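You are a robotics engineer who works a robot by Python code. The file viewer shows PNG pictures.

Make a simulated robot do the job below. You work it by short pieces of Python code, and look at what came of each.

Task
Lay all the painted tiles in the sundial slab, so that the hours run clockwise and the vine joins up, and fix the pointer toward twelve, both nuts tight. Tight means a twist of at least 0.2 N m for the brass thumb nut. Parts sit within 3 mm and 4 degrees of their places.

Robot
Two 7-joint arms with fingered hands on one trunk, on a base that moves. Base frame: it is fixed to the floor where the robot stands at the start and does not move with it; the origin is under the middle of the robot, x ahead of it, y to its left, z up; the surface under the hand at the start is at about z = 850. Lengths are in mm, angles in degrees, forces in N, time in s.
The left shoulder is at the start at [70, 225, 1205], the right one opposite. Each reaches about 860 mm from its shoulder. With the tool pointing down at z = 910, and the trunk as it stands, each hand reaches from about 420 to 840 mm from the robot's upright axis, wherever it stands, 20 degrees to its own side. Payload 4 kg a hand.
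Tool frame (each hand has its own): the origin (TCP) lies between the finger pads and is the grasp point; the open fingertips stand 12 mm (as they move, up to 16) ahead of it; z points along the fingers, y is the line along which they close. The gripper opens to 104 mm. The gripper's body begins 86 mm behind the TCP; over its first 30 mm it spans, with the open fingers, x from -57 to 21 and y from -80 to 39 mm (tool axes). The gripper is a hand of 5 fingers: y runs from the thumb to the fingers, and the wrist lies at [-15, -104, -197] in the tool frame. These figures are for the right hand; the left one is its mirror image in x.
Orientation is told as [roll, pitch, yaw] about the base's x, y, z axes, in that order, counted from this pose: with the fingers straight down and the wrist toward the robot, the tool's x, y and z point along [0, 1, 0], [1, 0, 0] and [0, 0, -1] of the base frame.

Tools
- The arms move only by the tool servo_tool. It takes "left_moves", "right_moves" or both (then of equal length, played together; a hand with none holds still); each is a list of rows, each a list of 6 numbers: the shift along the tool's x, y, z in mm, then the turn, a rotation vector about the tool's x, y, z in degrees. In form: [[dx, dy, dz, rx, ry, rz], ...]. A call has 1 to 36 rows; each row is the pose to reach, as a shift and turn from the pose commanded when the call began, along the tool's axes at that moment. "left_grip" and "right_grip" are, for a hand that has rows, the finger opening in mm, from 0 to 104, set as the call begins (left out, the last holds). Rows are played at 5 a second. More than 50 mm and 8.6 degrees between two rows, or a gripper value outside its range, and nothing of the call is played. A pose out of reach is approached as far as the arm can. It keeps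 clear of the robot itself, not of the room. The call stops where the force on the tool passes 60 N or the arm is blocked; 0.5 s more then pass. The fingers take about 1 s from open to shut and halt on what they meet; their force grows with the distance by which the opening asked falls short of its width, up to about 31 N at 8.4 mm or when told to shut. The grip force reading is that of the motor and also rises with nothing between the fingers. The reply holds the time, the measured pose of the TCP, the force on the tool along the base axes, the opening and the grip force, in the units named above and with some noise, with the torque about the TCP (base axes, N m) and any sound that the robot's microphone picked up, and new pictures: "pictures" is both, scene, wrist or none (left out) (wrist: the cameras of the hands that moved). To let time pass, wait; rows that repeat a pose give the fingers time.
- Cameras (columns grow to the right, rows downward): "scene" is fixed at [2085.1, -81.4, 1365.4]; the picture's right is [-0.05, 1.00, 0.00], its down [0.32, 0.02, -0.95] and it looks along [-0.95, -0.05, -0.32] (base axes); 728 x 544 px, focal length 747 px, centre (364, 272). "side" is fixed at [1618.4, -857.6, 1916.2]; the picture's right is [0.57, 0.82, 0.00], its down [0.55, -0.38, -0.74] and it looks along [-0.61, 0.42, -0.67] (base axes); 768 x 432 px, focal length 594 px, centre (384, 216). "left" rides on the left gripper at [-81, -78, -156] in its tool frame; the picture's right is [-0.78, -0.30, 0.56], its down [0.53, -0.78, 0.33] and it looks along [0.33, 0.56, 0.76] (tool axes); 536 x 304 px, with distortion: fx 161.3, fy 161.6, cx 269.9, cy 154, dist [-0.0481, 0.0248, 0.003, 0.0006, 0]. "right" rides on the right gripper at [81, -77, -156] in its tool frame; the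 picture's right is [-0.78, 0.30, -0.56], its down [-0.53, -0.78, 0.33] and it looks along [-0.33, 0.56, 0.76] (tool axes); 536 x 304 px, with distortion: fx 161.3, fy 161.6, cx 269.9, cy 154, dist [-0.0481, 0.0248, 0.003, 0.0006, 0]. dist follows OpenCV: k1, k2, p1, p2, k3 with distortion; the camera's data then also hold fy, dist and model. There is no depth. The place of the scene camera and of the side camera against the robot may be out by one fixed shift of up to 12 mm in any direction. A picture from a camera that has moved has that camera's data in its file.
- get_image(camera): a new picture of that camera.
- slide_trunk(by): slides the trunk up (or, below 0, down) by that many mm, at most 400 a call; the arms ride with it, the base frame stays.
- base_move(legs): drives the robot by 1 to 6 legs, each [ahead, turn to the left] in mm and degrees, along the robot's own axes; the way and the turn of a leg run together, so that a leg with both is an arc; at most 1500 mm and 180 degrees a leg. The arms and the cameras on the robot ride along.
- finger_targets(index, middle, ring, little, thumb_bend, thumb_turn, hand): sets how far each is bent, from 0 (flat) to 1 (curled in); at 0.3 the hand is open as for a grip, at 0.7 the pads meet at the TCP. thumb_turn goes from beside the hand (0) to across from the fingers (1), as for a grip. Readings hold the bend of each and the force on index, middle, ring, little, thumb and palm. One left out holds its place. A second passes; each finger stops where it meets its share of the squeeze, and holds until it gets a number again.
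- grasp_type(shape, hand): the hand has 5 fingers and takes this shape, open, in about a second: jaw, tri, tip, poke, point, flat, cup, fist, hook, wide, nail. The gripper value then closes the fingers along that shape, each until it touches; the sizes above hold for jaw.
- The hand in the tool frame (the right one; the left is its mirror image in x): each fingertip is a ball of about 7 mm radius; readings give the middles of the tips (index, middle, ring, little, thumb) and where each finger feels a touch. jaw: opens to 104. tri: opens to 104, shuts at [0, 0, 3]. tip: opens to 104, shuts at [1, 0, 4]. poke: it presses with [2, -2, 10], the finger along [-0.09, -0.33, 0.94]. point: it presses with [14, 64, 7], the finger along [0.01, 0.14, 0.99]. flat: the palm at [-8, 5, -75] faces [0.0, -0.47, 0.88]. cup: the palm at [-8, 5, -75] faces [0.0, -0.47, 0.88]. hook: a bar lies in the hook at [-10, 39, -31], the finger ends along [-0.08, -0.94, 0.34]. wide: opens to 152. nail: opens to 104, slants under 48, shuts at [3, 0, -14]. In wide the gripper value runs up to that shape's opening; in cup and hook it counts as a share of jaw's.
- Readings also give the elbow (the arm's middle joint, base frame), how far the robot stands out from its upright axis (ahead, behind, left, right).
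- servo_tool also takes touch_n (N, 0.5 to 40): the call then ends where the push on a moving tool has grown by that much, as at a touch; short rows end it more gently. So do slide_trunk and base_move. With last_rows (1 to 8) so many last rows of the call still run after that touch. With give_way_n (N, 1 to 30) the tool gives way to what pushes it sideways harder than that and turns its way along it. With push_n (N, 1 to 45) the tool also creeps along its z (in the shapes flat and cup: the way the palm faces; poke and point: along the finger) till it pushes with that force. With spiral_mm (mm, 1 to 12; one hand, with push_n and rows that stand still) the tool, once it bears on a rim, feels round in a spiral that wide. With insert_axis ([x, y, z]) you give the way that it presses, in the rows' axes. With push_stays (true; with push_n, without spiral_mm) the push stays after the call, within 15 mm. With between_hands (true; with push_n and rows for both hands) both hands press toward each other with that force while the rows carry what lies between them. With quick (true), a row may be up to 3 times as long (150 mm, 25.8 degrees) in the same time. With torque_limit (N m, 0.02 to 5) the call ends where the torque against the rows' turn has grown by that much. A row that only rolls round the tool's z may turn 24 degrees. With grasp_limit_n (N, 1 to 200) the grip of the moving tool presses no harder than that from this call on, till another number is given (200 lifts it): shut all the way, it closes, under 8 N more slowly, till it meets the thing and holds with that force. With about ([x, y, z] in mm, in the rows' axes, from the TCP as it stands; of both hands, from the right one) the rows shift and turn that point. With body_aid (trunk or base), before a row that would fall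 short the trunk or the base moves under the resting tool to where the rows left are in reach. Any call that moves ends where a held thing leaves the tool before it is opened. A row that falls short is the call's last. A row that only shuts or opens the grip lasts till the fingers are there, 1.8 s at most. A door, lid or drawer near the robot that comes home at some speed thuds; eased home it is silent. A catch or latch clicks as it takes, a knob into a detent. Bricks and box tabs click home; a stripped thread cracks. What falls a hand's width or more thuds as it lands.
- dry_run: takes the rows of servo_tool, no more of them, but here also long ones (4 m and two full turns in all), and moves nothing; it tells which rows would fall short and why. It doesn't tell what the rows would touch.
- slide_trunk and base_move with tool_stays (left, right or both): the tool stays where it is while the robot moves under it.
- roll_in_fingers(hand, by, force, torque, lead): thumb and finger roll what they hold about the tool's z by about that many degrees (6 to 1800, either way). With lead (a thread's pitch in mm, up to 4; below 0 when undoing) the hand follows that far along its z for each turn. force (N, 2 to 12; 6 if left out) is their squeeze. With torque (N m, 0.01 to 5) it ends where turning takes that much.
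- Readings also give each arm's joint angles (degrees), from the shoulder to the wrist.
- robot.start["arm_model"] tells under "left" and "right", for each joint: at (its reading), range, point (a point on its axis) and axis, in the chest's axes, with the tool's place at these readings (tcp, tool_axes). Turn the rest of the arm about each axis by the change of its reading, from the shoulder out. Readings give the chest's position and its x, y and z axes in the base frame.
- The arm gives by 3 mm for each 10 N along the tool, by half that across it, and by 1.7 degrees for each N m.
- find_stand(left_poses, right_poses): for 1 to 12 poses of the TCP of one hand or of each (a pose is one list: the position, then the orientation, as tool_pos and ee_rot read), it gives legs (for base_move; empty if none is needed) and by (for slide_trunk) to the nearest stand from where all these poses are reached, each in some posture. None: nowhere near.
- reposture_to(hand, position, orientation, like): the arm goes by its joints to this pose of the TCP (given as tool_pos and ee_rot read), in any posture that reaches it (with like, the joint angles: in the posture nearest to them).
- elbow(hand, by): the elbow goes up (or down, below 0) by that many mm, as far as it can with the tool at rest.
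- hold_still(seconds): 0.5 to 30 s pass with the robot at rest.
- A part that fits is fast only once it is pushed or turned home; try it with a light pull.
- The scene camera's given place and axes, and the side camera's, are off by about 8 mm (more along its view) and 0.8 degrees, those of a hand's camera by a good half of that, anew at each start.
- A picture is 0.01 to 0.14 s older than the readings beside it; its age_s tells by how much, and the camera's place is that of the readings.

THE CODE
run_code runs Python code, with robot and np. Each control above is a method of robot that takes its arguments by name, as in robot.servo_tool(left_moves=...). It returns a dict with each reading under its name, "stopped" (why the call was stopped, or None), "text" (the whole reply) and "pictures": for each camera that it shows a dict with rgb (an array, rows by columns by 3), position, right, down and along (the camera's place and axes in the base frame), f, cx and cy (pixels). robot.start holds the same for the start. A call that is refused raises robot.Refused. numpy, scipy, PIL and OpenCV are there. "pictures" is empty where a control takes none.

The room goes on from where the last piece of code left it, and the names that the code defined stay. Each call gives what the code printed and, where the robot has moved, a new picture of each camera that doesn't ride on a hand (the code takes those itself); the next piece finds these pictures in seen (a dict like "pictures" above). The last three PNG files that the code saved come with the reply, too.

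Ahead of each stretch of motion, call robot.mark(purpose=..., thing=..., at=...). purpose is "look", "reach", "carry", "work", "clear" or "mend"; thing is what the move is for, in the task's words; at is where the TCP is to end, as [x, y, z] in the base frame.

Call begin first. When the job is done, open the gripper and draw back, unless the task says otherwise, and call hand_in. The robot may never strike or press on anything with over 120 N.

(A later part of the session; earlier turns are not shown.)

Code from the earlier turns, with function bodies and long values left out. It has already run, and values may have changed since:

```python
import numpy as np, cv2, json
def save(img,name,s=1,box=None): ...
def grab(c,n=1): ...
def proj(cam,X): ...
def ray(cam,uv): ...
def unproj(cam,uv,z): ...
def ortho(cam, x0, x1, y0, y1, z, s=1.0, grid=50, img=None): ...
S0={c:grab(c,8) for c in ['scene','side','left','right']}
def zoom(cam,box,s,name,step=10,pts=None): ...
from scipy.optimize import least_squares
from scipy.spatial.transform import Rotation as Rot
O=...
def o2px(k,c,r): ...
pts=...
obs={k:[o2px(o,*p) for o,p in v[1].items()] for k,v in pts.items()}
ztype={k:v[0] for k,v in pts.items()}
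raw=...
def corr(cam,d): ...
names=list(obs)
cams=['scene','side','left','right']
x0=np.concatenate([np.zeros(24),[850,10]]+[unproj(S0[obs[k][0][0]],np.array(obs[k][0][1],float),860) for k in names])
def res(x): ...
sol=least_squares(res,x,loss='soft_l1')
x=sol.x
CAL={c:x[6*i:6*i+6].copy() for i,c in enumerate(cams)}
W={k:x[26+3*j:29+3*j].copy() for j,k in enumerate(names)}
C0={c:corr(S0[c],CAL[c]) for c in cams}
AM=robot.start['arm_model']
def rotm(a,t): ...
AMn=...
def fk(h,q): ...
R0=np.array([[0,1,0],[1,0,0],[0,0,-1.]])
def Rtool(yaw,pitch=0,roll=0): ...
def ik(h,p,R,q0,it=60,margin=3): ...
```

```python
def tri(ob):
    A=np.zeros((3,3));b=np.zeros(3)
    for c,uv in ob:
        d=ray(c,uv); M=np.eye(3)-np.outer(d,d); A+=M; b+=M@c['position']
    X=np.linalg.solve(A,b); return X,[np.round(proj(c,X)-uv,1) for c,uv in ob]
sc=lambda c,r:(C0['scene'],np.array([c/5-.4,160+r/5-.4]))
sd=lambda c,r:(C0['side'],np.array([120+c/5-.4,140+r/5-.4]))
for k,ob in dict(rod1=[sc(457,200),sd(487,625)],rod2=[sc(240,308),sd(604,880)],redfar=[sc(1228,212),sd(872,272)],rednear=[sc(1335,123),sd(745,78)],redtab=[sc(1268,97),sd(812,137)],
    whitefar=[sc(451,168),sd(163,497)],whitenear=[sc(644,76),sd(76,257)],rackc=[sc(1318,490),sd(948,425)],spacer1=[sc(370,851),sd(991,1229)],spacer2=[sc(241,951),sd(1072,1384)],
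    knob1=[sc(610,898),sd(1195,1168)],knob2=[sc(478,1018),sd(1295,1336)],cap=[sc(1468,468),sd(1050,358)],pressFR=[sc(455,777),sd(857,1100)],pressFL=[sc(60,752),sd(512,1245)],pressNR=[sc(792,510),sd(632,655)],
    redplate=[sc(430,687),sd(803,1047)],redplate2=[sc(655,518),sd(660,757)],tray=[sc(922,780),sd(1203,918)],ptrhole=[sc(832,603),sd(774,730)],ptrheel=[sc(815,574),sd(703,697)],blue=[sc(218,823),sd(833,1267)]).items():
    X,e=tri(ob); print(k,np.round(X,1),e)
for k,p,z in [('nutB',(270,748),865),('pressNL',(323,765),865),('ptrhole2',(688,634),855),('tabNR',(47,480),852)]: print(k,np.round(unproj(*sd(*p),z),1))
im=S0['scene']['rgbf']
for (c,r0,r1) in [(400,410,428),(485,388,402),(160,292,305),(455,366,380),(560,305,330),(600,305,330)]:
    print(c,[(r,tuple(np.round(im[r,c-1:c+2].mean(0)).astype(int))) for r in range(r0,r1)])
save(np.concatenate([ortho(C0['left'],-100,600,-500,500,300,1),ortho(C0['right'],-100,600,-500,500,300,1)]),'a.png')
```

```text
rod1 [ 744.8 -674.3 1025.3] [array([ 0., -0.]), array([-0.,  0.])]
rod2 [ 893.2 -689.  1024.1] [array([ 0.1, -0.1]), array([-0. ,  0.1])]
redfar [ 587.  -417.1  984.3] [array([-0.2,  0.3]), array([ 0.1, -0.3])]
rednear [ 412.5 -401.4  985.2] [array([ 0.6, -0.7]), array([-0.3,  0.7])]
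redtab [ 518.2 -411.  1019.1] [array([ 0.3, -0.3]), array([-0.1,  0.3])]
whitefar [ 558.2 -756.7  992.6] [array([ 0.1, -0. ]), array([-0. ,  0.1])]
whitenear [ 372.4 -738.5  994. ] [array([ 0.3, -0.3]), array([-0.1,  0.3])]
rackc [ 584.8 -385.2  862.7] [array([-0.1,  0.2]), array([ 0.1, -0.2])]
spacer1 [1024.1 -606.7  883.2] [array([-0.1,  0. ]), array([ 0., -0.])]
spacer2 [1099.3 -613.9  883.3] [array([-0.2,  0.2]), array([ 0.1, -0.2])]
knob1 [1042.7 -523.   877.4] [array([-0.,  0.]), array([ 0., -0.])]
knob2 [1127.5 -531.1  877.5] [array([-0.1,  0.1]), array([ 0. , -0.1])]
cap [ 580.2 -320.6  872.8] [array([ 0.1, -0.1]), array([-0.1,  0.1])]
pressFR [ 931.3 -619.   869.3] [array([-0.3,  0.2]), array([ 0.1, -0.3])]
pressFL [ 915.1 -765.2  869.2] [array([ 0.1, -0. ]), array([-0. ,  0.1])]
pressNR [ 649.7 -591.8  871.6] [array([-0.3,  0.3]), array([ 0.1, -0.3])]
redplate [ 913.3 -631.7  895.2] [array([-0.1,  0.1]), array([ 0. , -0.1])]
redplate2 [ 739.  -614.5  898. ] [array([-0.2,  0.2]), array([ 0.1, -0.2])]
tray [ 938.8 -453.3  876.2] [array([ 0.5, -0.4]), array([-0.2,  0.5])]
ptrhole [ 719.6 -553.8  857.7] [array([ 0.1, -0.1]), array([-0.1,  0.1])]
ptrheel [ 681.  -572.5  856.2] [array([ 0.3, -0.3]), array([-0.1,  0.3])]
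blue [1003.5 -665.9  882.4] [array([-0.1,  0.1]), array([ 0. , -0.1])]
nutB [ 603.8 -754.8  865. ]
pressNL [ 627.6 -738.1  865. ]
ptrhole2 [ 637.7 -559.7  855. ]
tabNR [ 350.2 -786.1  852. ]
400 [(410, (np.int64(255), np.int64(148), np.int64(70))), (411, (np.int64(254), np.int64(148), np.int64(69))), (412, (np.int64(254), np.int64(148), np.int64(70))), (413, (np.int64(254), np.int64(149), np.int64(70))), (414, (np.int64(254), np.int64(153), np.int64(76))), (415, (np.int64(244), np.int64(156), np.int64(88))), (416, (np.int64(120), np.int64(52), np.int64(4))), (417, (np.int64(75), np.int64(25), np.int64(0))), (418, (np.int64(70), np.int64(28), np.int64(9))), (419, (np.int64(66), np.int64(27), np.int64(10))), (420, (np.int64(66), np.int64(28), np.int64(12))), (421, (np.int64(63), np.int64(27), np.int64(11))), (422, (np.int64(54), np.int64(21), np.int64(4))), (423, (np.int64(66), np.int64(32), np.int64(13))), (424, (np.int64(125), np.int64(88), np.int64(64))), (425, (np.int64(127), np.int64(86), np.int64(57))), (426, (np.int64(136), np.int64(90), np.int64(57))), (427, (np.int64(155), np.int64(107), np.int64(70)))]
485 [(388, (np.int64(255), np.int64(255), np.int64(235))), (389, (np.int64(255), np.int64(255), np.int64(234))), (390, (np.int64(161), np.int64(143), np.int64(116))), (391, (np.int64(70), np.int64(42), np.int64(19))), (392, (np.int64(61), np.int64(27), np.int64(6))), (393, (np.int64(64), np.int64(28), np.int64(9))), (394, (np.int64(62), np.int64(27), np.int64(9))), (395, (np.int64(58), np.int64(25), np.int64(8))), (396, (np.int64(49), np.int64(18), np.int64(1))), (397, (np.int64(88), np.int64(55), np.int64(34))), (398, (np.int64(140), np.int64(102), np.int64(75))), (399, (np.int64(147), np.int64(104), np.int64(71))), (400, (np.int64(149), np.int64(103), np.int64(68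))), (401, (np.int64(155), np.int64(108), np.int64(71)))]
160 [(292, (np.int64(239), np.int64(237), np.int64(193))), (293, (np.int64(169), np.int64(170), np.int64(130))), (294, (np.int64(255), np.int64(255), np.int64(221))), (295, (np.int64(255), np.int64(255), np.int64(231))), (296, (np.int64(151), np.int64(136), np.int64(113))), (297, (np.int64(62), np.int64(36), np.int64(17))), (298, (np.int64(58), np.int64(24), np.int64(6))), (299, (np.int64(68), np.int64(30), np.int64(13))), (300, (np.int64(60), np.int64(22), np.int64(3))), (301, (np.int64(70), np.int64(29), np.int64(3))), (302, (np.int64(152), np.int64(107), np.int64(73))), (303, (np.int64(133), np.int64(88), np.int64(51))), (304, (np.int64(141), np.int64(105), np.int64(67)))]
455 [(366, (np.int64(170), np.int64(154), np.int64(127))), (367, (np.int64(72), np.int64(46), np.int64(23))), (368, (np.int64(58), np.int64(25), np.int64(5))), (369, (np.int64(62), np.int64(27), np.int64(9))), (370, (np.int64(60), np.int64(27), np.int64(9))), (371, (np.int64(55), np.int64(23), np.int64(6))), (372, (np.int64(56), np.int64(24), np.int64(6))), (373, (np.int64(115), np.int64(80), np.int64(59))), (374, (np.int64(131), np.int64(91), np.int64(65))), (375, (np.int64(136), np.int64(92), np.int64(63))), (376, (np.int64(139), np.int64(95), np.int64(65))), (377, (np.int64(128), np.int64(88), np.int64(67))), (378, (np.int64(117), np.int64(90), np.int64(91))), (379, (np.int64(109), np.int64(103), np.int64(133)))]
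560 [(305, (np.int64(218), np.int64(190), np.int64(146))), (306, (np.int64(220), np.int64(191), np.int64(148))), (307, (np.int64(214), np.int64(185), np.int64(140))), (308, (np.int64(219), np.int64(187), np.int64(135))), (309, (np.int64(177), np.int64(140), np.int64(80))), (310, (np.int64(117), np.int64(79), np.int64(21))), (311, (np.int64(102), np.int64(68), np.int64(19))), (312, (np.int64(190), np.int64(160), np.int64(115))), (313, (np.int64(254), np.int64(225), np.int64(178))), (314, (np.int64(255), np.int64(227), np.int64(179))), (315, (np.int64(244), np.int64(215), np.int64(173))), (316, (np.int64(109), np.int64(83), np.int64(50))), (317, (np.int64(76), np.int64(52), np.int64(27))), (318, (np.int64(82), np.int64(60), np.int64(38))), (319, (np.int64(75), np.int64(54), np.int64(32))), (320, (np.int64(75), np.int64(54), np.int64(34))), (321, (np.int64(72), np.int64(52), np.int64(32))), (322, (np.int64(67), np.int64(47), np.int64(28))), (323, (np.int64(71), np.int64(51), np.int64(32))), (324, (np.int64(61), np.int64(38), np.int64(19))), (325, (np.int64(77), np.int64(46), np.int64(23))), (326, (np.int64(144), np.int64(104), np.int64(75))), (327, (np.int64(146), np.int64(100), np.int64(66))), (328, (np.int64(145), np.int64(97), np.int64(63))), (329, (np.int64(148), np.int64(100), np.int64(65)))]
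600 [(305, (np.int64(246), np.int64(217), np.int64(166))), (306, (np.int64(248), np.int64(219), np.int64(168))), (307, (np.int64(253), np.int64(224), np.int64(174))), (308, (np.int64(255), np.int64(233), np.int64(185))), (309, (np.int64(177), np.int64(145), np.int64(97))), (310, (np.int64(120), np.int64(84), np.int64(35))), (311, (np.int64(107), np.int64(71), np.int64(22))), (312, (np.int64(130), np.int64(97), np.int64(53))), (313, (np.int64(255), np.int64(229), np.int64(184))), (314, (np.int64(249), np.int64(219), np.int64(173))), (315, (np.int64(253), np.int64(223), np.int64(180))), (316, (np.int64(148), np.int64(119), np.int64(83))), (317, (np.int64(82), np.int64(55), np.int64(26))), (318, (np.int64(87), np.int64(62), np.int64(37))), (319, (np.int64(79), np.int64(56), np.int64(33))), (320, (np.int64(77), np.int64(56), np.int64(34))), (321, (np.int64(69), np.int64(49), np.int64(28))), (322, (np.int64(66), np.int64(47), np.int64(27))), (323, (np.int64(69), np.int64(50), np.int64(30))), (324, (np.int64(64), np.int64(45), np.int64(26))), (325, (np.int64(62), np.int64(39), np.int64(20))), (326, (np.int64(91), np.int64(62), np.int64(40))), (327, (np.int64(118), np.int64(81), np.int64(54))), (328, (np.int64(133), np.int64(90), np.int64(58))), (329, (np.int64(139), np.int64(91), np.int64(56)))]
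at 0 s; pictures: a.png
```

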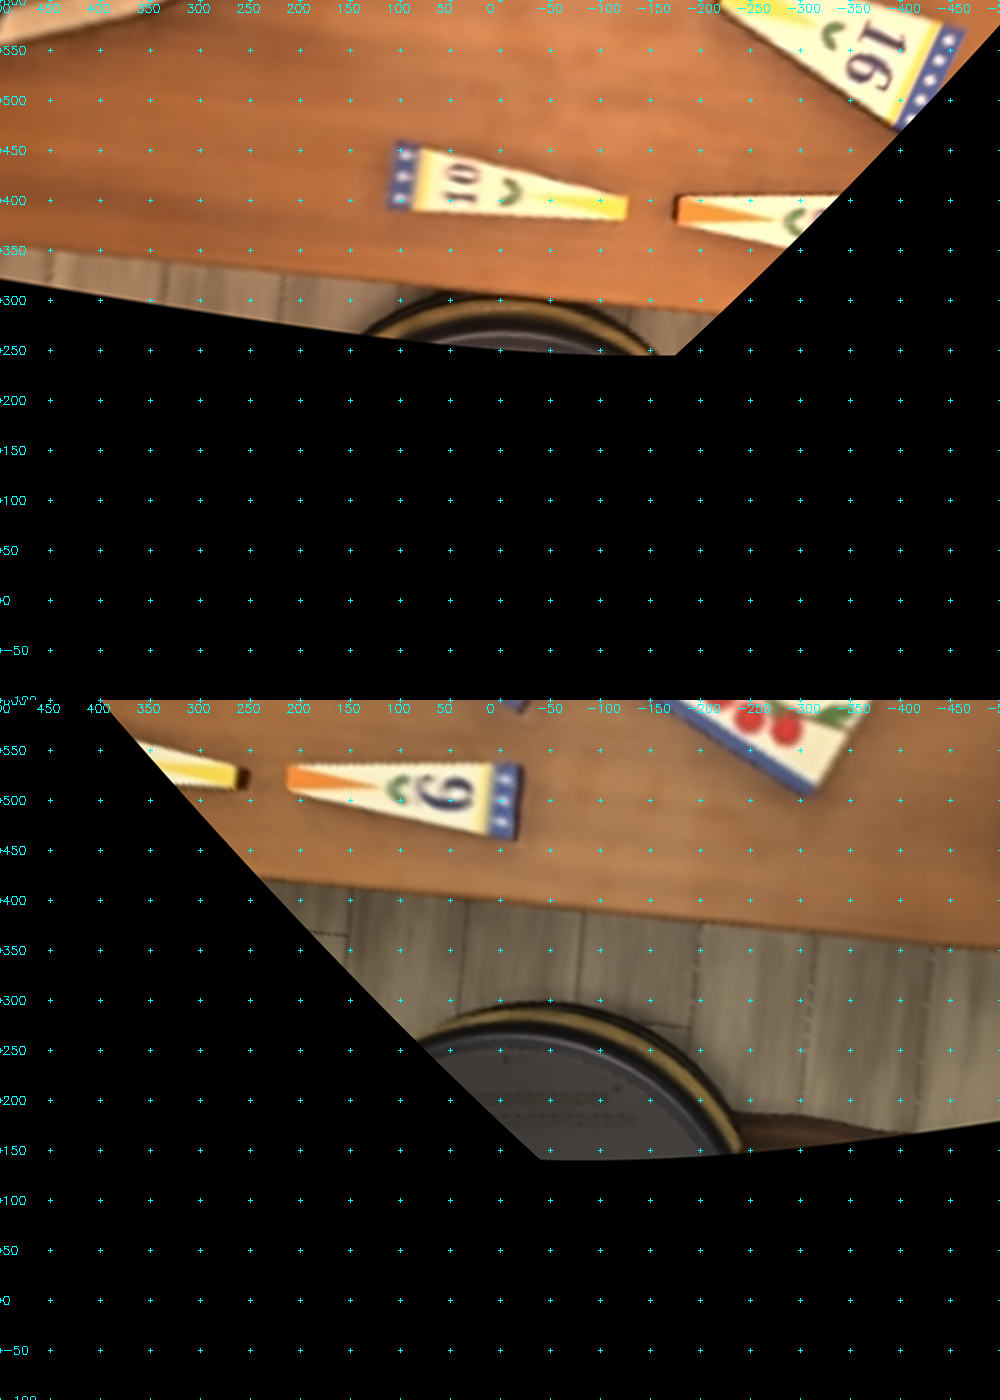

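```python
g=lambda im,p=0.6:(255*(im/255.)**p).astype(np.uint8)
zoom(g(C0['right']['rgb']),(0,200,330,304),4.5,'a.png')
save(g(ortho(C0['right'],-500,1500,-2500,500,0,0.5,grid=250)),'b.png')
save(g(ortho(C0['left'],-500,3000,-300,2500,0,0.4,grid=250)),'c.png')
```

```text
at 0 s; pictures: a.png, b.png, c.png
```

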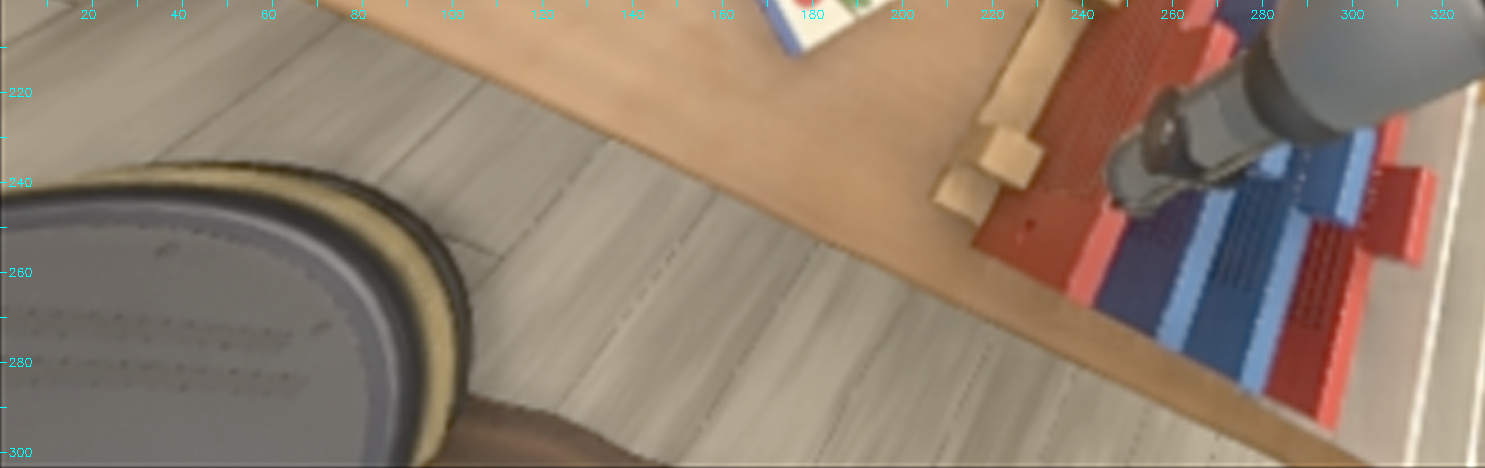

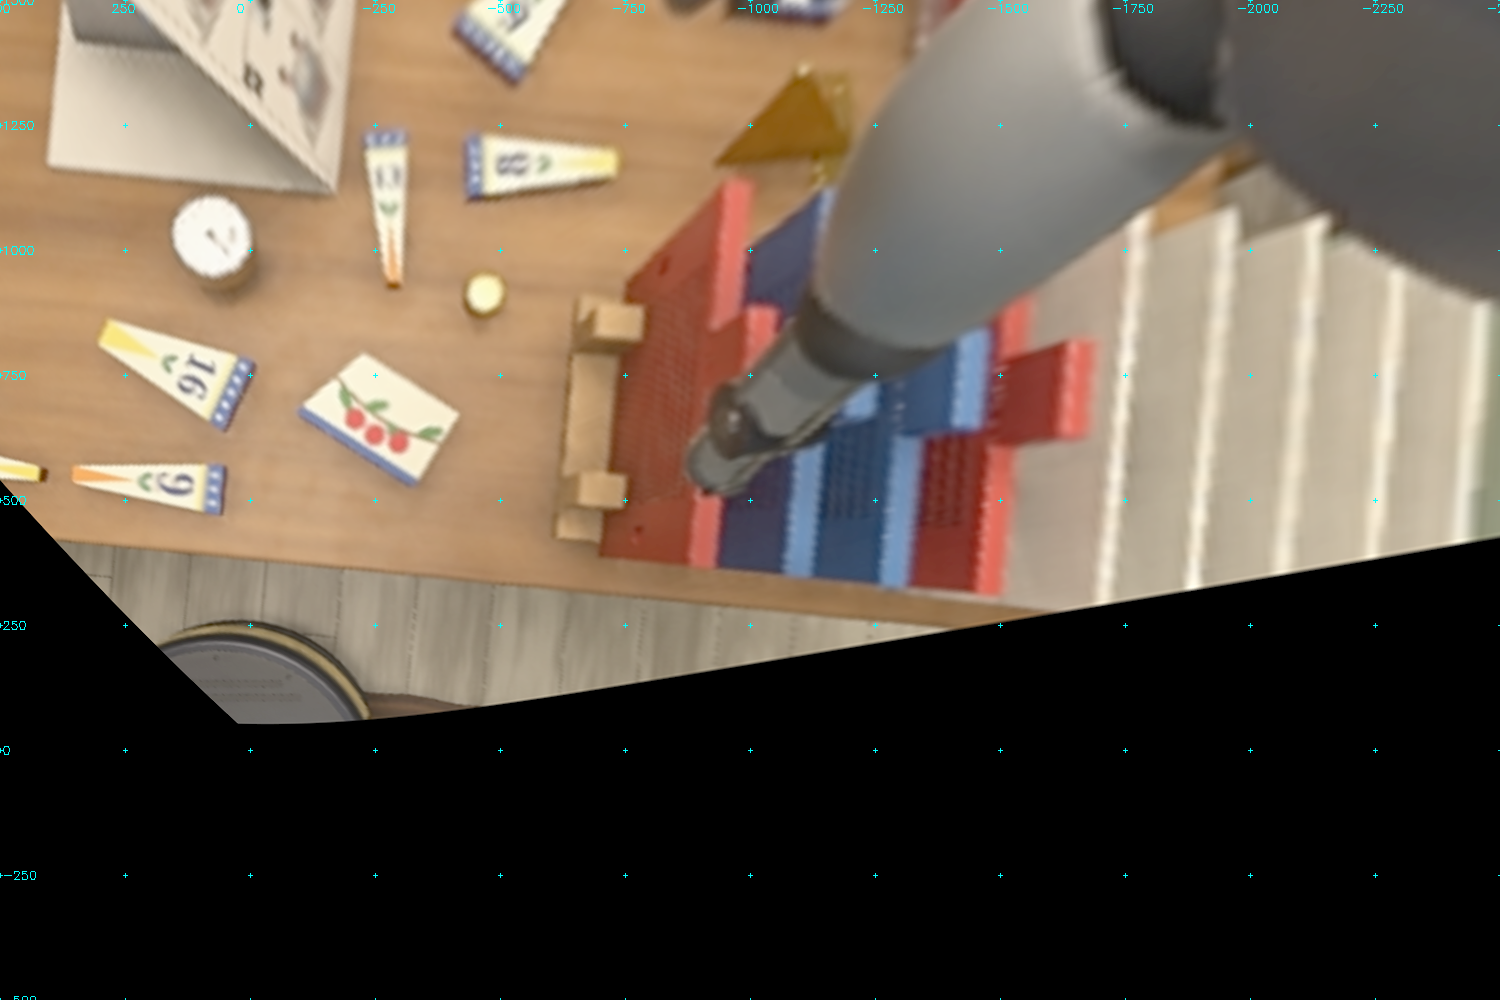

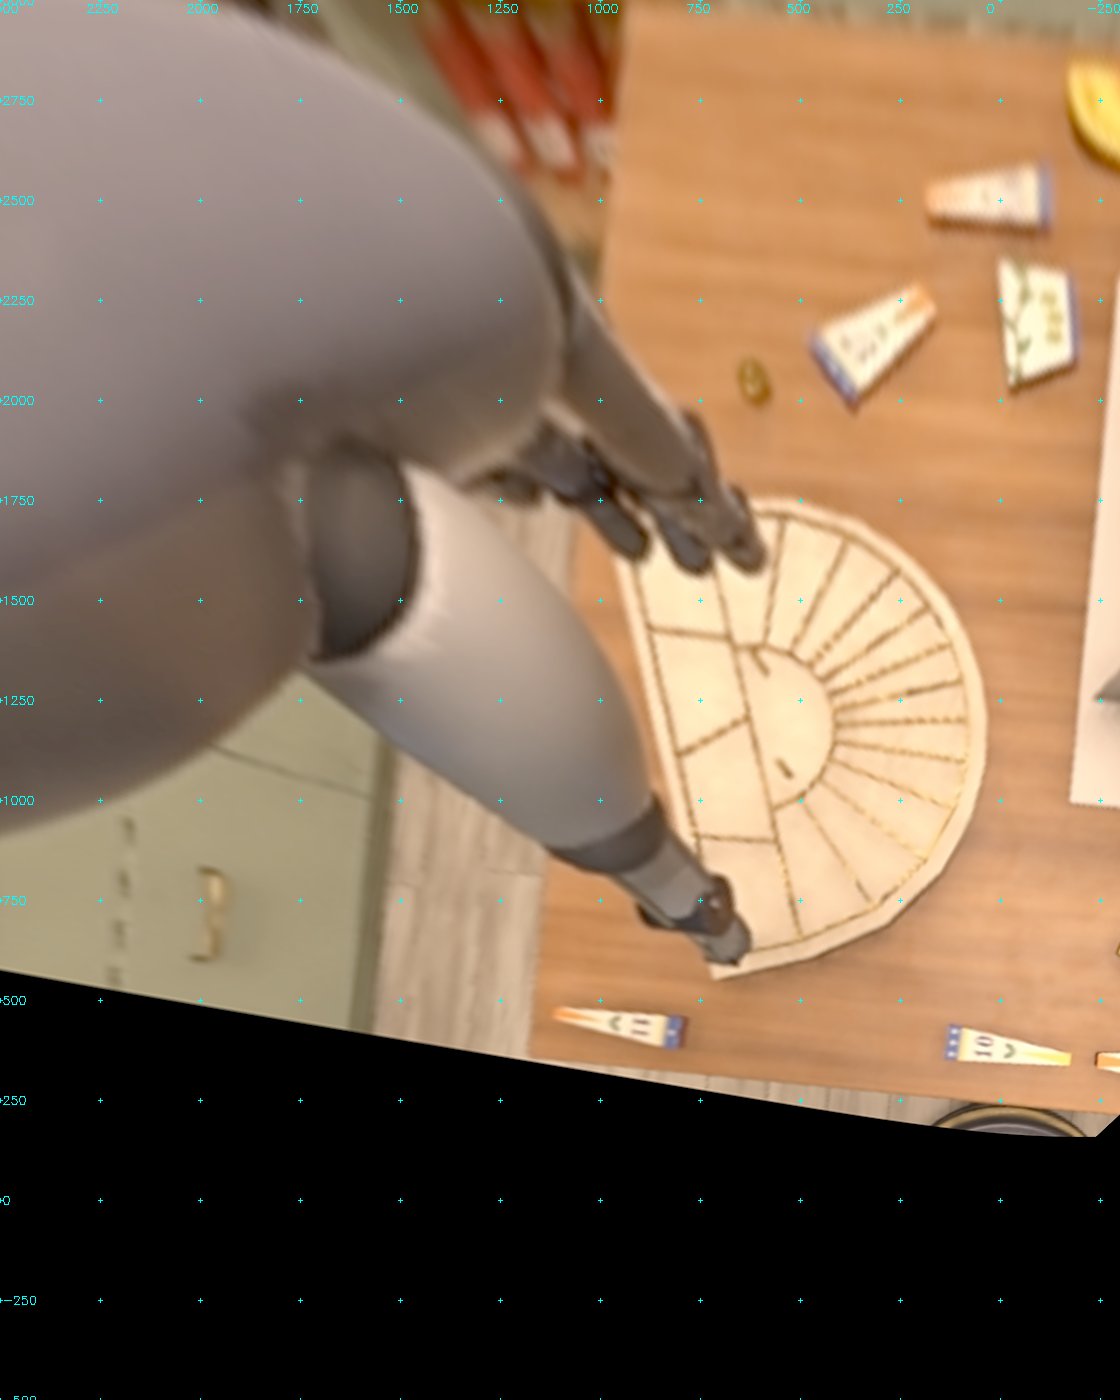

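```python
def Rmeas(r,h): return Rot.from_euler('xyz',r[h+'_ee_rot'],degrees=True).as_matrix()@R0
def rel_rows(p0,Rc,poses):
    return [list(np.round(np.concatenate([Rc.T@(np.array(p)-p0),np.degrees(Rot.from_matrix(Rc.T@R).as_rotvec())]),3)) for p,R in poses]
st=robot.start
p0=np.array(st['right_tool_pos']);Rc=Rmeas(st,'right')
poses=[([450,-450,950],Rtool(-30)),([100,-700,900],Rtool(-80))]+[([100,-700,880],Rtool(-80+a)) for a in range(0,260,20)]
r=robot.dry_run(right_moves=rel_rows(p0,Rc,poses)); print(r.keys()); print(r['text'])
poses=[([450,-450,950],Rtool(-30)),([100,-700,900],Rtool(-80))]+[([100,-700,880],Rtool(-80-a)) for a in range(0,260,20)]
r=robot.dry_run(right_moves=rel_rows(p0,Rc,poses)); print(r['text'])
```

```text
dict_keys(['stopped', 'text', 'every row is in reach', 'right fingertips at the last pose, as now bent (base frame)', 'pictures'])
every row is in reach
right fingertips at the last pose, as now bent (base frame): [[43.0, -685.0, 877.0], [48.0, -669.0, 876.0], [54.0, -653.0, 880.0], [61.0, -640.0, 899.0], [155.0, -720.0, 878.0]]
every row is in reach
right fingertips at the last pose, as now bent (base frame): [[140.0, -658.0, 877.0], [152.0, -670.0, 876.0], [163.0, -683.0, 880.0], [171.0, -696.0, 899.0], [55.0, -737.0, 878.0]]
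at 0 s; pictures: scene, side
```

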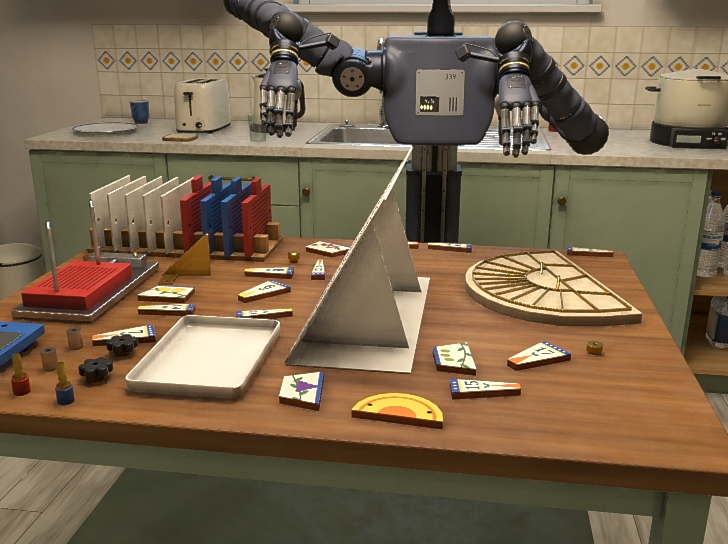

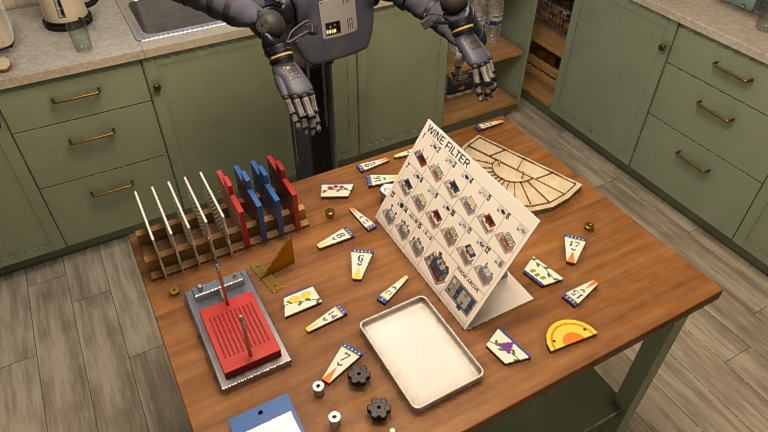

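```python
# analytic IK with elbow swivel (chest frame)
def Ry(t): c,s=np.cos(t),np.sin(t); return np.array([[c,0,s],[0,1,0],[-s,0,c]])
def Rx(t): c,s=np.cos(t),np.sin(t); return np.array([[1,0,0],[0,c,-s],[0,s,c]])
def Rz(t): c,s=np.cos(t),np.sin(t); return np.array([[c,-s,0],[s,c,0],[0,0,1]])
ZERO={h:fk(h,np.zeros(7)) for h in ['left','right']}
def aik(h,p,R,psi,flip=-1):
    sg=1 if h=='left' else -1
    t0,Rt0,Ps,_=ZERO[h]; S=Ps[1]; wt=Rt0.T@(Ps[5]-t0)
    Wp=p+R@wt; d=np.linalg.norm(Wp-S)
    L1=np.hypot(330,20);L2=np.hypot(310,20)
    if d>L1+L2-1e-3 or d<200: return None
    n=(Wp-S)/d; up=np.array([0,0,1.]); u=up-n*(n@up); u/=np.linalg.norm(u); v=np.cross(n,u)*(-sg)   # psi=0 elbow up, + outward
    a=(L1*L1-L2*L2+d*d)/(2*d); rr=np.sqrt(max(L1*L1-a*a,0)); e=u*np.cos(np.radians(psi))+v*np.sin(np.radians(psi))
    E=S+a*n+rr*e
    gam=np.arccos((L1*L1+L2*L2-d*d)/(2*L1*L2)); q4=np.pi-gam-np.arctan2(20,330)*(-1)-np.arctan2(20,310)*(-1)
    q4=np.pi-gam-np.arctan2(20,330)*(-1)*1-np.arctan2(20,310)*(-1)
    e0=np.array([20,0,-330.]); w0=e0+Ry(-q4)@np.array([-20,0,-310.])
    def frame(a,b):
        a=a/np.linalg.norm(a); c=np.cross(a,b); c/=np.linalg.norm(c); return np.stack([a,c,np.cross(a,c)],1)
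    R3=frame(Wp-S,E-S)@frame(w0,e0).T
    # R3=Ry(-q1)Rx(sg q2)Rz(sg q3)
    eu=Rot.from_matrix(R3).as_euler('YXZ'); 
    c1=[np.array([-eu[0],sg*eu[1],sg*eu[2]]),np.array([-(eu[0]+np.pi),sg*(np.pi-eu[1]),sg*(eu[2]+np.pi)])]
    Rw=(R3@Ry(-q4)).T@R@Rt0.T
    ew=Rot.from_matrix(Rw).as_euler('ZYZ')
    w=np.array([sg*ew[0],-ew[1],sg*ew[2]]) if flip<0 else np.array([sg*(ew[0]+np.pi),ew[1],sg*(ew[2]+np.pi)])
    best=None
    for c in c1:
        q=np.degrees(np.concatenate([c,[q4],w])); q=(q+180)%360-180
        m=np.minimum(q-AMn[h]['rng'][:,0],AMn[h]['rng'][:,1]-q)
        if best is None or m[:3].min()>best[1][:3].min(): best=(q,m)
    return best[0],best[1],E,Wp
for h in ['left','right']:
    for psi in [20,40,60,90,120]:
        o=aik(h,AMn[h]['tcp'],AMn[h]['R'],psi); print(h,psi,np.round(o[0]),np.round(o[2]),np.round(fk(h,o[0])[0]-AMn[h]['tcp'],1))
for psi in [20,50,80]:
  print('psi',psi)
  for yaw in range(-180,181,30):
    o=aik('right',np.array([100,-720,-380.]),Rtool(yaw-84),psi)
    print(yaw,None if o is None else (np.round(o[0]),np.round(o[2])))
```

```text
left 20 [ 147.    8. -155.  100.  113.  -29.   66.] [265. 261. 265.] [-0.1  0.1 -0. ]
left 40 [ 139.   20. -139.  100.   96.  -44.   72.] [289. 327. 225.] [-0.1  0.  -0. ]
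left 60 [ 126.   30. -121.  100.   83.  -60.   72.] [314. 374. 165.] [-0.1  0.  -0. ]
left 90 [100.  35. -86. 100.  67. -82.  66.] [347. 398.  53.] [-0.1  0.  -0. ]
left 120 [  76.   27.  -53.  100.   47. -102.   53.] [365. 362. -60.] [-0.1 -0.  -0. ]
right 20 [-11. 159.  -9. 117. 150. -14.   7.] [ 146. -349.  297.] [-0.1  0.1  0.1]
right 40 [ -9. 142.   1. 117. 111. -28.  38.] [ 132. -427.  254.] [-0.1  0.1  0.1]
right 60 [-13. 126.  15. 117.  95. -45.  45.] [ 132. -490.  188.] [-0.1  0.1  0. ]
right 90 [ 130.   74. -113.  117.   81.  -71.   44.] [ 158. -537.   64.] [-0.1  0.1  0.1]
right 120 [ 60.  65. -30. 117.  67. -96.  37.] [ 209. -519.  -60.] [-0.1  0.1  0. ]
psi 20
-180 (array([   5.,   87.,  -76.,   31.,  161.,  -95., -175.]), array([  78., -554.,  -35.]))
-150 (array([-50.,  94., -21.,  44., 146., -87., 168.]), array([  94., -555.,   -4.]))
-120 (array([-24., 100., -47.,  62., 129., -74., 156.]), array([ 100., -552.,   35.]))
-90 (array([-12., 106., -59.,  79., 109., -61., 149.]), array([  94., -547.,   69.]))
-60 (array([  2., 109., -72.,  93.,  82., -49., 147.]), array([  73., -543.,   91.]))
-30 (array([ 18., 112., -90., 101.,  50., -39., 145.]), array([  36., -537.,  102.]))
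0 (array([  34.,  116., -108.,  102.,   14.,  -26.,  145.]), array([  -8., -529.,  104.]))
30 (array([  45.,  119., -119.,   96.,  -55.,  -13., -177.]), array([ -38., -523.,   96.]))
60 (array([  51.,  117., -125.,   83., -136.,  -26., -123.]), array([ -44., -526.,   77.]))
90 (array([  58.,  112., -131.,   67., -159.,  -50., -124.]), array([ -28., -537.,   46.]))
120 (array([  70.,  103., -141.,   49., -172.,  -72., -136.]), array([   5., -549.,    8.]))
150 (array([ -73.,   84.,    2.,   34.,  175.,  -90., -154.]), array([  45., -553.,  -28.]))
180 (array([   5.,   87.,  -76.,   31.,  161.,  -95., -175.]), array([  78., -554.,  -35.]))
psi 50
-180 (array([ -41.,   81.,   -1.,   31.,  133.,  -99., -168.]), array([  49., -550.,  -53.]))
-150 (array([-61.,  83.,  18.,  44., 118., -96., 175.]), array([  51., -553.,  -32.]))
-120 (array([  81.,   98., -124.,   62.,  103.,  -89.,  163.]), array([  37., -554.,   -6.]))
-90 (array([  67.,  103., -111.,   79.,   85.,  -80.,  152.]), array([  13., -550.,   17.]))
-60 (array([  66.,  110., -112.,   93.,   65.,  -70.,  139.]), array([ -22., -541.,   32.]))
-30 (array([  70.,  118., -118.,  101.,   46.,  -57.,  124.]), array([ -67., -523.,   39.]))
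0 (array([  74.,  126., -122.,  102.,   33.,  -36.,  102.]), array([-108., -501.,   40.]))
30 (array([  77.,  130., -125.,   96.,   53.,  -12.,   54.]), array([-129., -487.,   35.]))
60 (array([  80.,  129., -126.,   83.,  156.,  -22.,  -74.]), array([-124., -492.,   22.]))
90 (array([  85.,  122., -129.,   67.,  162.,  -50., -102.]), array([ -93., -513.,    1.]))
120 (array([  95.,  113., -138.,   49.,  157.,  -74., -123.]), array([ -43., -535.,  -25.]))
150 (array([ -63.,   76.,   21.,   34.,  147.,  -92., -146.]), array([  14., -547.,  -49.]))
180 (array([ -41.,   81.,   -1.,   31.,  133.,  -99., -168.]), array([  49., -550.,  -53.]))
psi 80
-180 (array([ -35.,   73.,   22.,   31.,  105., -107., -164.]), array([  34., -543.,  -83.]))
-150 (array([ -41.,   73.,   26.,   44.,   91., -107.,  178.]), array([  26., -543.,  -78.]))
-120 (array([ -54.,   71.,   37.,   62.,   77., -104.,  163.]), array([   0., -540.,  -71.]))
-90 (array([ 116.,  114., -134.,   79.,   62.,  -99.,  146.]), array([ -35., -532.,  -65.]))
-60 (array([ 108.,  122., -129.,   93.,   47.,  -89.,  127.]), array([ -78., -514.,  -62.]))
-30 (array([ 104.,  131., -126.,  101.,   36.,  -72.,  104.]), array([-124., -486.,  -61.]))
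0 (array([ 102.,  139., -123.,  102.,   36.,  -50.,   74.]), array([-160., -455.,  -60.]))
30 (array([ 102.,  142., -121.,   96.,   64.,  -32.,   22.]), array([-174., -440.,  -61.]))
60 (array([ 103.,  139., -120.,   83.,  110.,  -38.,  -46.]), array([-161., -453.,  -64.]))
90 (array([ 107.,  131., -121.,   67.,  127.,  -59.,  -85.]), array([-124., -484.,  -69.]))
120 (array([ 115.,  121., -128.,   49.,  127.,  -82., -113.]), array([ -66., -516.,  -76.]))
150 (array([ -50.,   69.,   37.,   34.,  119.,  -99., -140.]), array([  -2., -537.,  -82.]))
180 (array([ -35.,   73.,   22.,   31.,  105., -107., -164.]), array([  34., -543.,  -83.]))
at 0 s; pictures: none, as the robot has not moved
```

```python
from scipy.spatial import ConvexHull
ZT=852.5; TH=10.5; ZF=ZT+18.5
def hour_angles(lat=43.4): return np.array([np.degrees(np.arctan2(np.sin(np.radians(lat))*np.sin(np.radians(15*(h-12))),np.cos(np.radians(15*(h-12))))) for h in range(6,19)])
SL=dict(c=np.array([721.,205.]),phi=-77.0,R1=64.,R2=165.,H=60.,lat=43.4,div=[(70,92),(7,-8),(-88,-72)])
def dirv(a): return np.array([np.cos(np.radians(a)),np.sin(np.radians(a))])
def pocket_pose(h):
    A=hour_angles(SL['lat']); a=SL['phi']-(A[h-6]+A[h-5])/2; half=(A[h-5]-A[h-6])/2
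    return SL['c']+dirv(a)*(SL['R1']+SL['R2'])/2*np.cos(np.radians(half)),a
TP={}
for h in range(6,18):
    o=(W[f'{h}a']+W[f'{h}b'])[:2]/2; t=W[f'{h}t'][:2]
    TP[h]=((o+t)/2,np.degrees(np.arctan2(*(o-t)[::-1])))
    print(h,np.round(TP[h][0],1),round(TP[h][1],1),round(np.linalg.norm(o-t),1),round(np.linalg.norm(W[f'{h}a']-W[f'{h}b']),1),np.round(pocket_pose(h)[0]),round(pocket_pose(h)[1],1))
def hull(P): return ConvexHull(np.array(P,float)).equations
def prism(xy,z0,z1): return hull([list(p)+[z] for p in xy for z in (z0,z1)])
def cyl(c,r,z1): return prism([np.array(c)+r*dirv(a) for a in range(0,360,45)],850,z1)
OBS=dict(card=hull([[672,-50,852],[652,-225,852],[1089,-90,852],[1069,-266,852],[667,-72,1120],[1084,-110,1120],[667,-80,1120],[1084,-118,1120]]),
 cardfoot=prism([[672,-35],[652,-225],[1089,-75],[1069,-266]],850,858),
 rack=prism([[590,-408],[410,-392],[370,-742],[560,-761]],850,995),racktab=prism([[522,-402],[470,-398],[455,-555],[507,-560]],850,1021),rackfoot=prism([[587,-383],[420,-367],[380,-760],[550,-776]],850,895),
 press=prism([[650,-592],[931,-619],[915,-766],[628,-738]],850,872),plate=prism([[739,-614],[913,-631],[902,-752],[728,-735]],850,898),manif=prism([[660,-605],[685,-607],[672,-732],[647,-730]],850,905),
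 rod1=cyl([745,-674],5,1027),rod2=cyl([893,-689],5,1027),gauge=cyl([612,-148],26,895),cap=cyl([580,-321],13,874),knob1=cyl([1043,-523],24,878),knob2=cyl([1127,-531],24,878),
 sp1=cyl([1024,-607],11,884),sp2=cyl([1099,-614],11,884),tray=prism([[948,-283],[932,-460],[1182,-484],[1198,-307]],850,877),blue=prism([[1003,-666],[1180,-683],[1168,-803],[991,-786]],850,883),
 ptr=hull([[681,-572,853],[684,-572,853],[673,-477,853],[676,-477,853],[673,-477,944],[676,-477,944]]))
def sdist(P,names=None):
    out={}
    for k,E in OBS.items():
        if names and k not in names: continue
        out[k]=(P@E[:,:3].T+E[:,3]).max(1)
    return out
def hand_spheres(h,op=104):
    y=op/2+7
    S=[[6,y,3,8],[-11,y,4,8],[-28,60,0,8],[-43,57,-19,8],[0,-y,2,8]]
    for x in [8,-11,-29,-46]: S+=[[x,63,-22,10],[x,63,-45,11],[x,50,-70,13],[x,30,-90,16]]
    S+=[[0,-58,-22,10],[2,-55,-45,12],[4,-52,-70,16],[4,-50,-95,20]]
    for x in [0,-36]: S+=[[x,0,-95,24],[x,-30,-115,27],[x,-55,-135,27]]
    S+=[[-15,-75,-158,45],[-15,-104,-197,50],[81,-80,-165,28],[45,-85,-170,25]]
    S=np.array(S,float)
    if h=='left': S[:,0]*=-1
    return S
def hand_clear(h,p,R,op=104):
    S=hand_spheres(h,op); P=p+S[:,:3]@R.T
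    d={k:(v-S[:,3]).min() for k,v in sdist(P).items()}; k=min(d,key=d.get); return d[k],k
def chest(stand):
    x,y,hd,z=stand; return np.array([x,y,z]),Rz(np.radians(hd))
def arm_clear(Sh,E,Wp):
    t=np.linspace(0,1,7)[:,None]; P=np.concatenate([Sh+(E-Sh)*t,E+(Wp-E)*t])
    d={k:(v-55).min() for k,v in sdist(P,['card','rack','racktab','rod1','rod2']).items()}; k=min(d,key=d.get); return d[k],k
for h in range(6,18):
    c,a=TP[h]; p=np.array([*c,ZT+12])
    print(h,[(hh,int(ya),round(hand_clear(hh,p,Rtool(ya))[0]),hand_clear(hh,p,Rtool(ya))[1]) for hh in ['right','left'] for ya in (a,(a+360)%360-180)])
```

```text
6 [ 778.8 -354.2] 139.8 97.6 55.8 [833. 210.] 2.3
7 [ 994.1 -541.9] 111.8 94.4 49.6 [829. 171.] -17.7
8 [ 666.9 -360.2] 91.0 98.1 42.4 [814. 140.] -34.8
9 [ 461.5 -103.9] -95.6 97.6 32.3 [796. 119.] -48.9
10 [473.6  14.2] 82.0 97.4 26.6 [776. 105.] -61.0
11 [494.8 319.6] -98.7 98.4 23.5 [757.  97.] -71.8
12 [ 886.9 -328. ] -73.6 98.0 26.4 [736.  92.] -82.2
13 [ 638.8 -260.3] 2.8 99.1 28.1 [715.  91.] -93.0
14 [ 875.7 -507.7] 91.7 96.3 36.5 [691.  95.] -105.1
15 [1139.7   29.8] -87.3 97.1 41.8 [666. 106.] -119.2
16 [ 537.3 -119.9] -114.7 95.7 48.6 [639. 127.] -136.3
17 [1034.9  114.2] 125.9 96.5 53.8 [618. 160.] -156.3
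6 [('right', 139, 33, 'cardfoot'), ('right', -40, 60, 'card'), ('left', 139, 63, 'cardfoot'), ('left', -40, 43, 'rack')]
7 [('right', 111, -7, 'sp1'), ('right', -68, -8, 'sp1'), ('left', 111, -7, 'sp1'), ('left', -68, -8, 'sp1')]
8 [('right', 91, -3, 'ptr'), ('right', -88, 14, 'rack'), ('left', 91, -3, 'ptr'), ('left', -88, 43, 'ptr')]
9 [('right', -95, 94, 'card'), ('right', 84, 62, 'gauge'), ('left', -95, 63, 'gauge'), ('left', 84, 96, 'gauge')]
10 [('right', 82, 88, 'gauge'), ('right', -97, 108, 'card'), ('left', 82, 96, 'card'), ('left', -97, 95, 'gauge')]
11 [('right', -98, 262, 'cardfoot'), ('right', 81, 181, 'cardfoot'), ('left', -98, 260, 'cardfoot'), ('left', 81, 183, 'cardfoot')]
12 [('right', -73, 16, 'tray'), ('right', 106, 5, 'cardfoot'), ('left', -73, -2, 'tray'), ('left', 106, 15, 'cardfoot')]
13 [('right', 2, 14, 'cardfoot'), ('right', -177, 18, 'cardfoot'), ('left', 2, -10, 'card'), ('left', -177, 2, 'cap')]
14 [('right', 91, 4, 'tray'), ('right', -88, 26, 'press'), ('left', 91, 28, 'rod2'), ('left', -88, 31, 'press')]
15 [('right', -87, 30, 'cardfoot'), ('right', 92, 19, 'card'), ('left', -87, 36, 'cardfoot'), ('left', 92, -5, 'card')]
16 [('right', -114, -6, 'card'), ('right', 65, 26, 'gauge'), ('left', -114, 27, 'gauge'), ('left', 65, 40, 'gauge')]
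17 [('right', 125, 70, 'card'), ('right', -54, 94, 'cardfoot'), ('left', 125, 76, 'card'), ('left', -54, 120, 'cardfoot')]
at 0 s; pictures: none, as the robot has not moved
```

```python
def circ(cam,P,r):
    uv=proj(cam,P); rr=cam['f']*r/((P-cam['position'])@cam['along']); t=np.linspace(0,2*np.pi,20)
    return uv+rr*np.stack([np.cos(t),np.sin(t)],1)
def handpts(cam):
    L=[]
    for h in ['left','right']:
        S=hand_spheres(h); P=np.array(st[h+'_tool_pos'])+S[:,:3]@Rmeas(st,h).T
        L+=[circ(cam,p,r) for p,r in list(zip(P,S[:,3]))[-4:]]+[proj(cam,p)[None] for p in P[:-4]]
    return L
a=zoom(g(C0['scene']['rgb'],0.7),(215,0,625,170),4,None); b=zoom(g(C0['scene']['rgb'],0.7),(215,0,625,170),4,None,pts=handpts(C0['scene']))
save(np.concatenate([a,b]),'a.png')
a=zoom(g(C0['side']['rgb'],0.7),(200,0,520,150),5,None); b=zoom(g(C0['side']['rgb'],0.7),(200,0,520,150),5,None,pts=handpts(C0['side']))
save(np.concatenate([a,b]),'b.png')
```

```text
at 0 s; pictures: a.png, b.png
```

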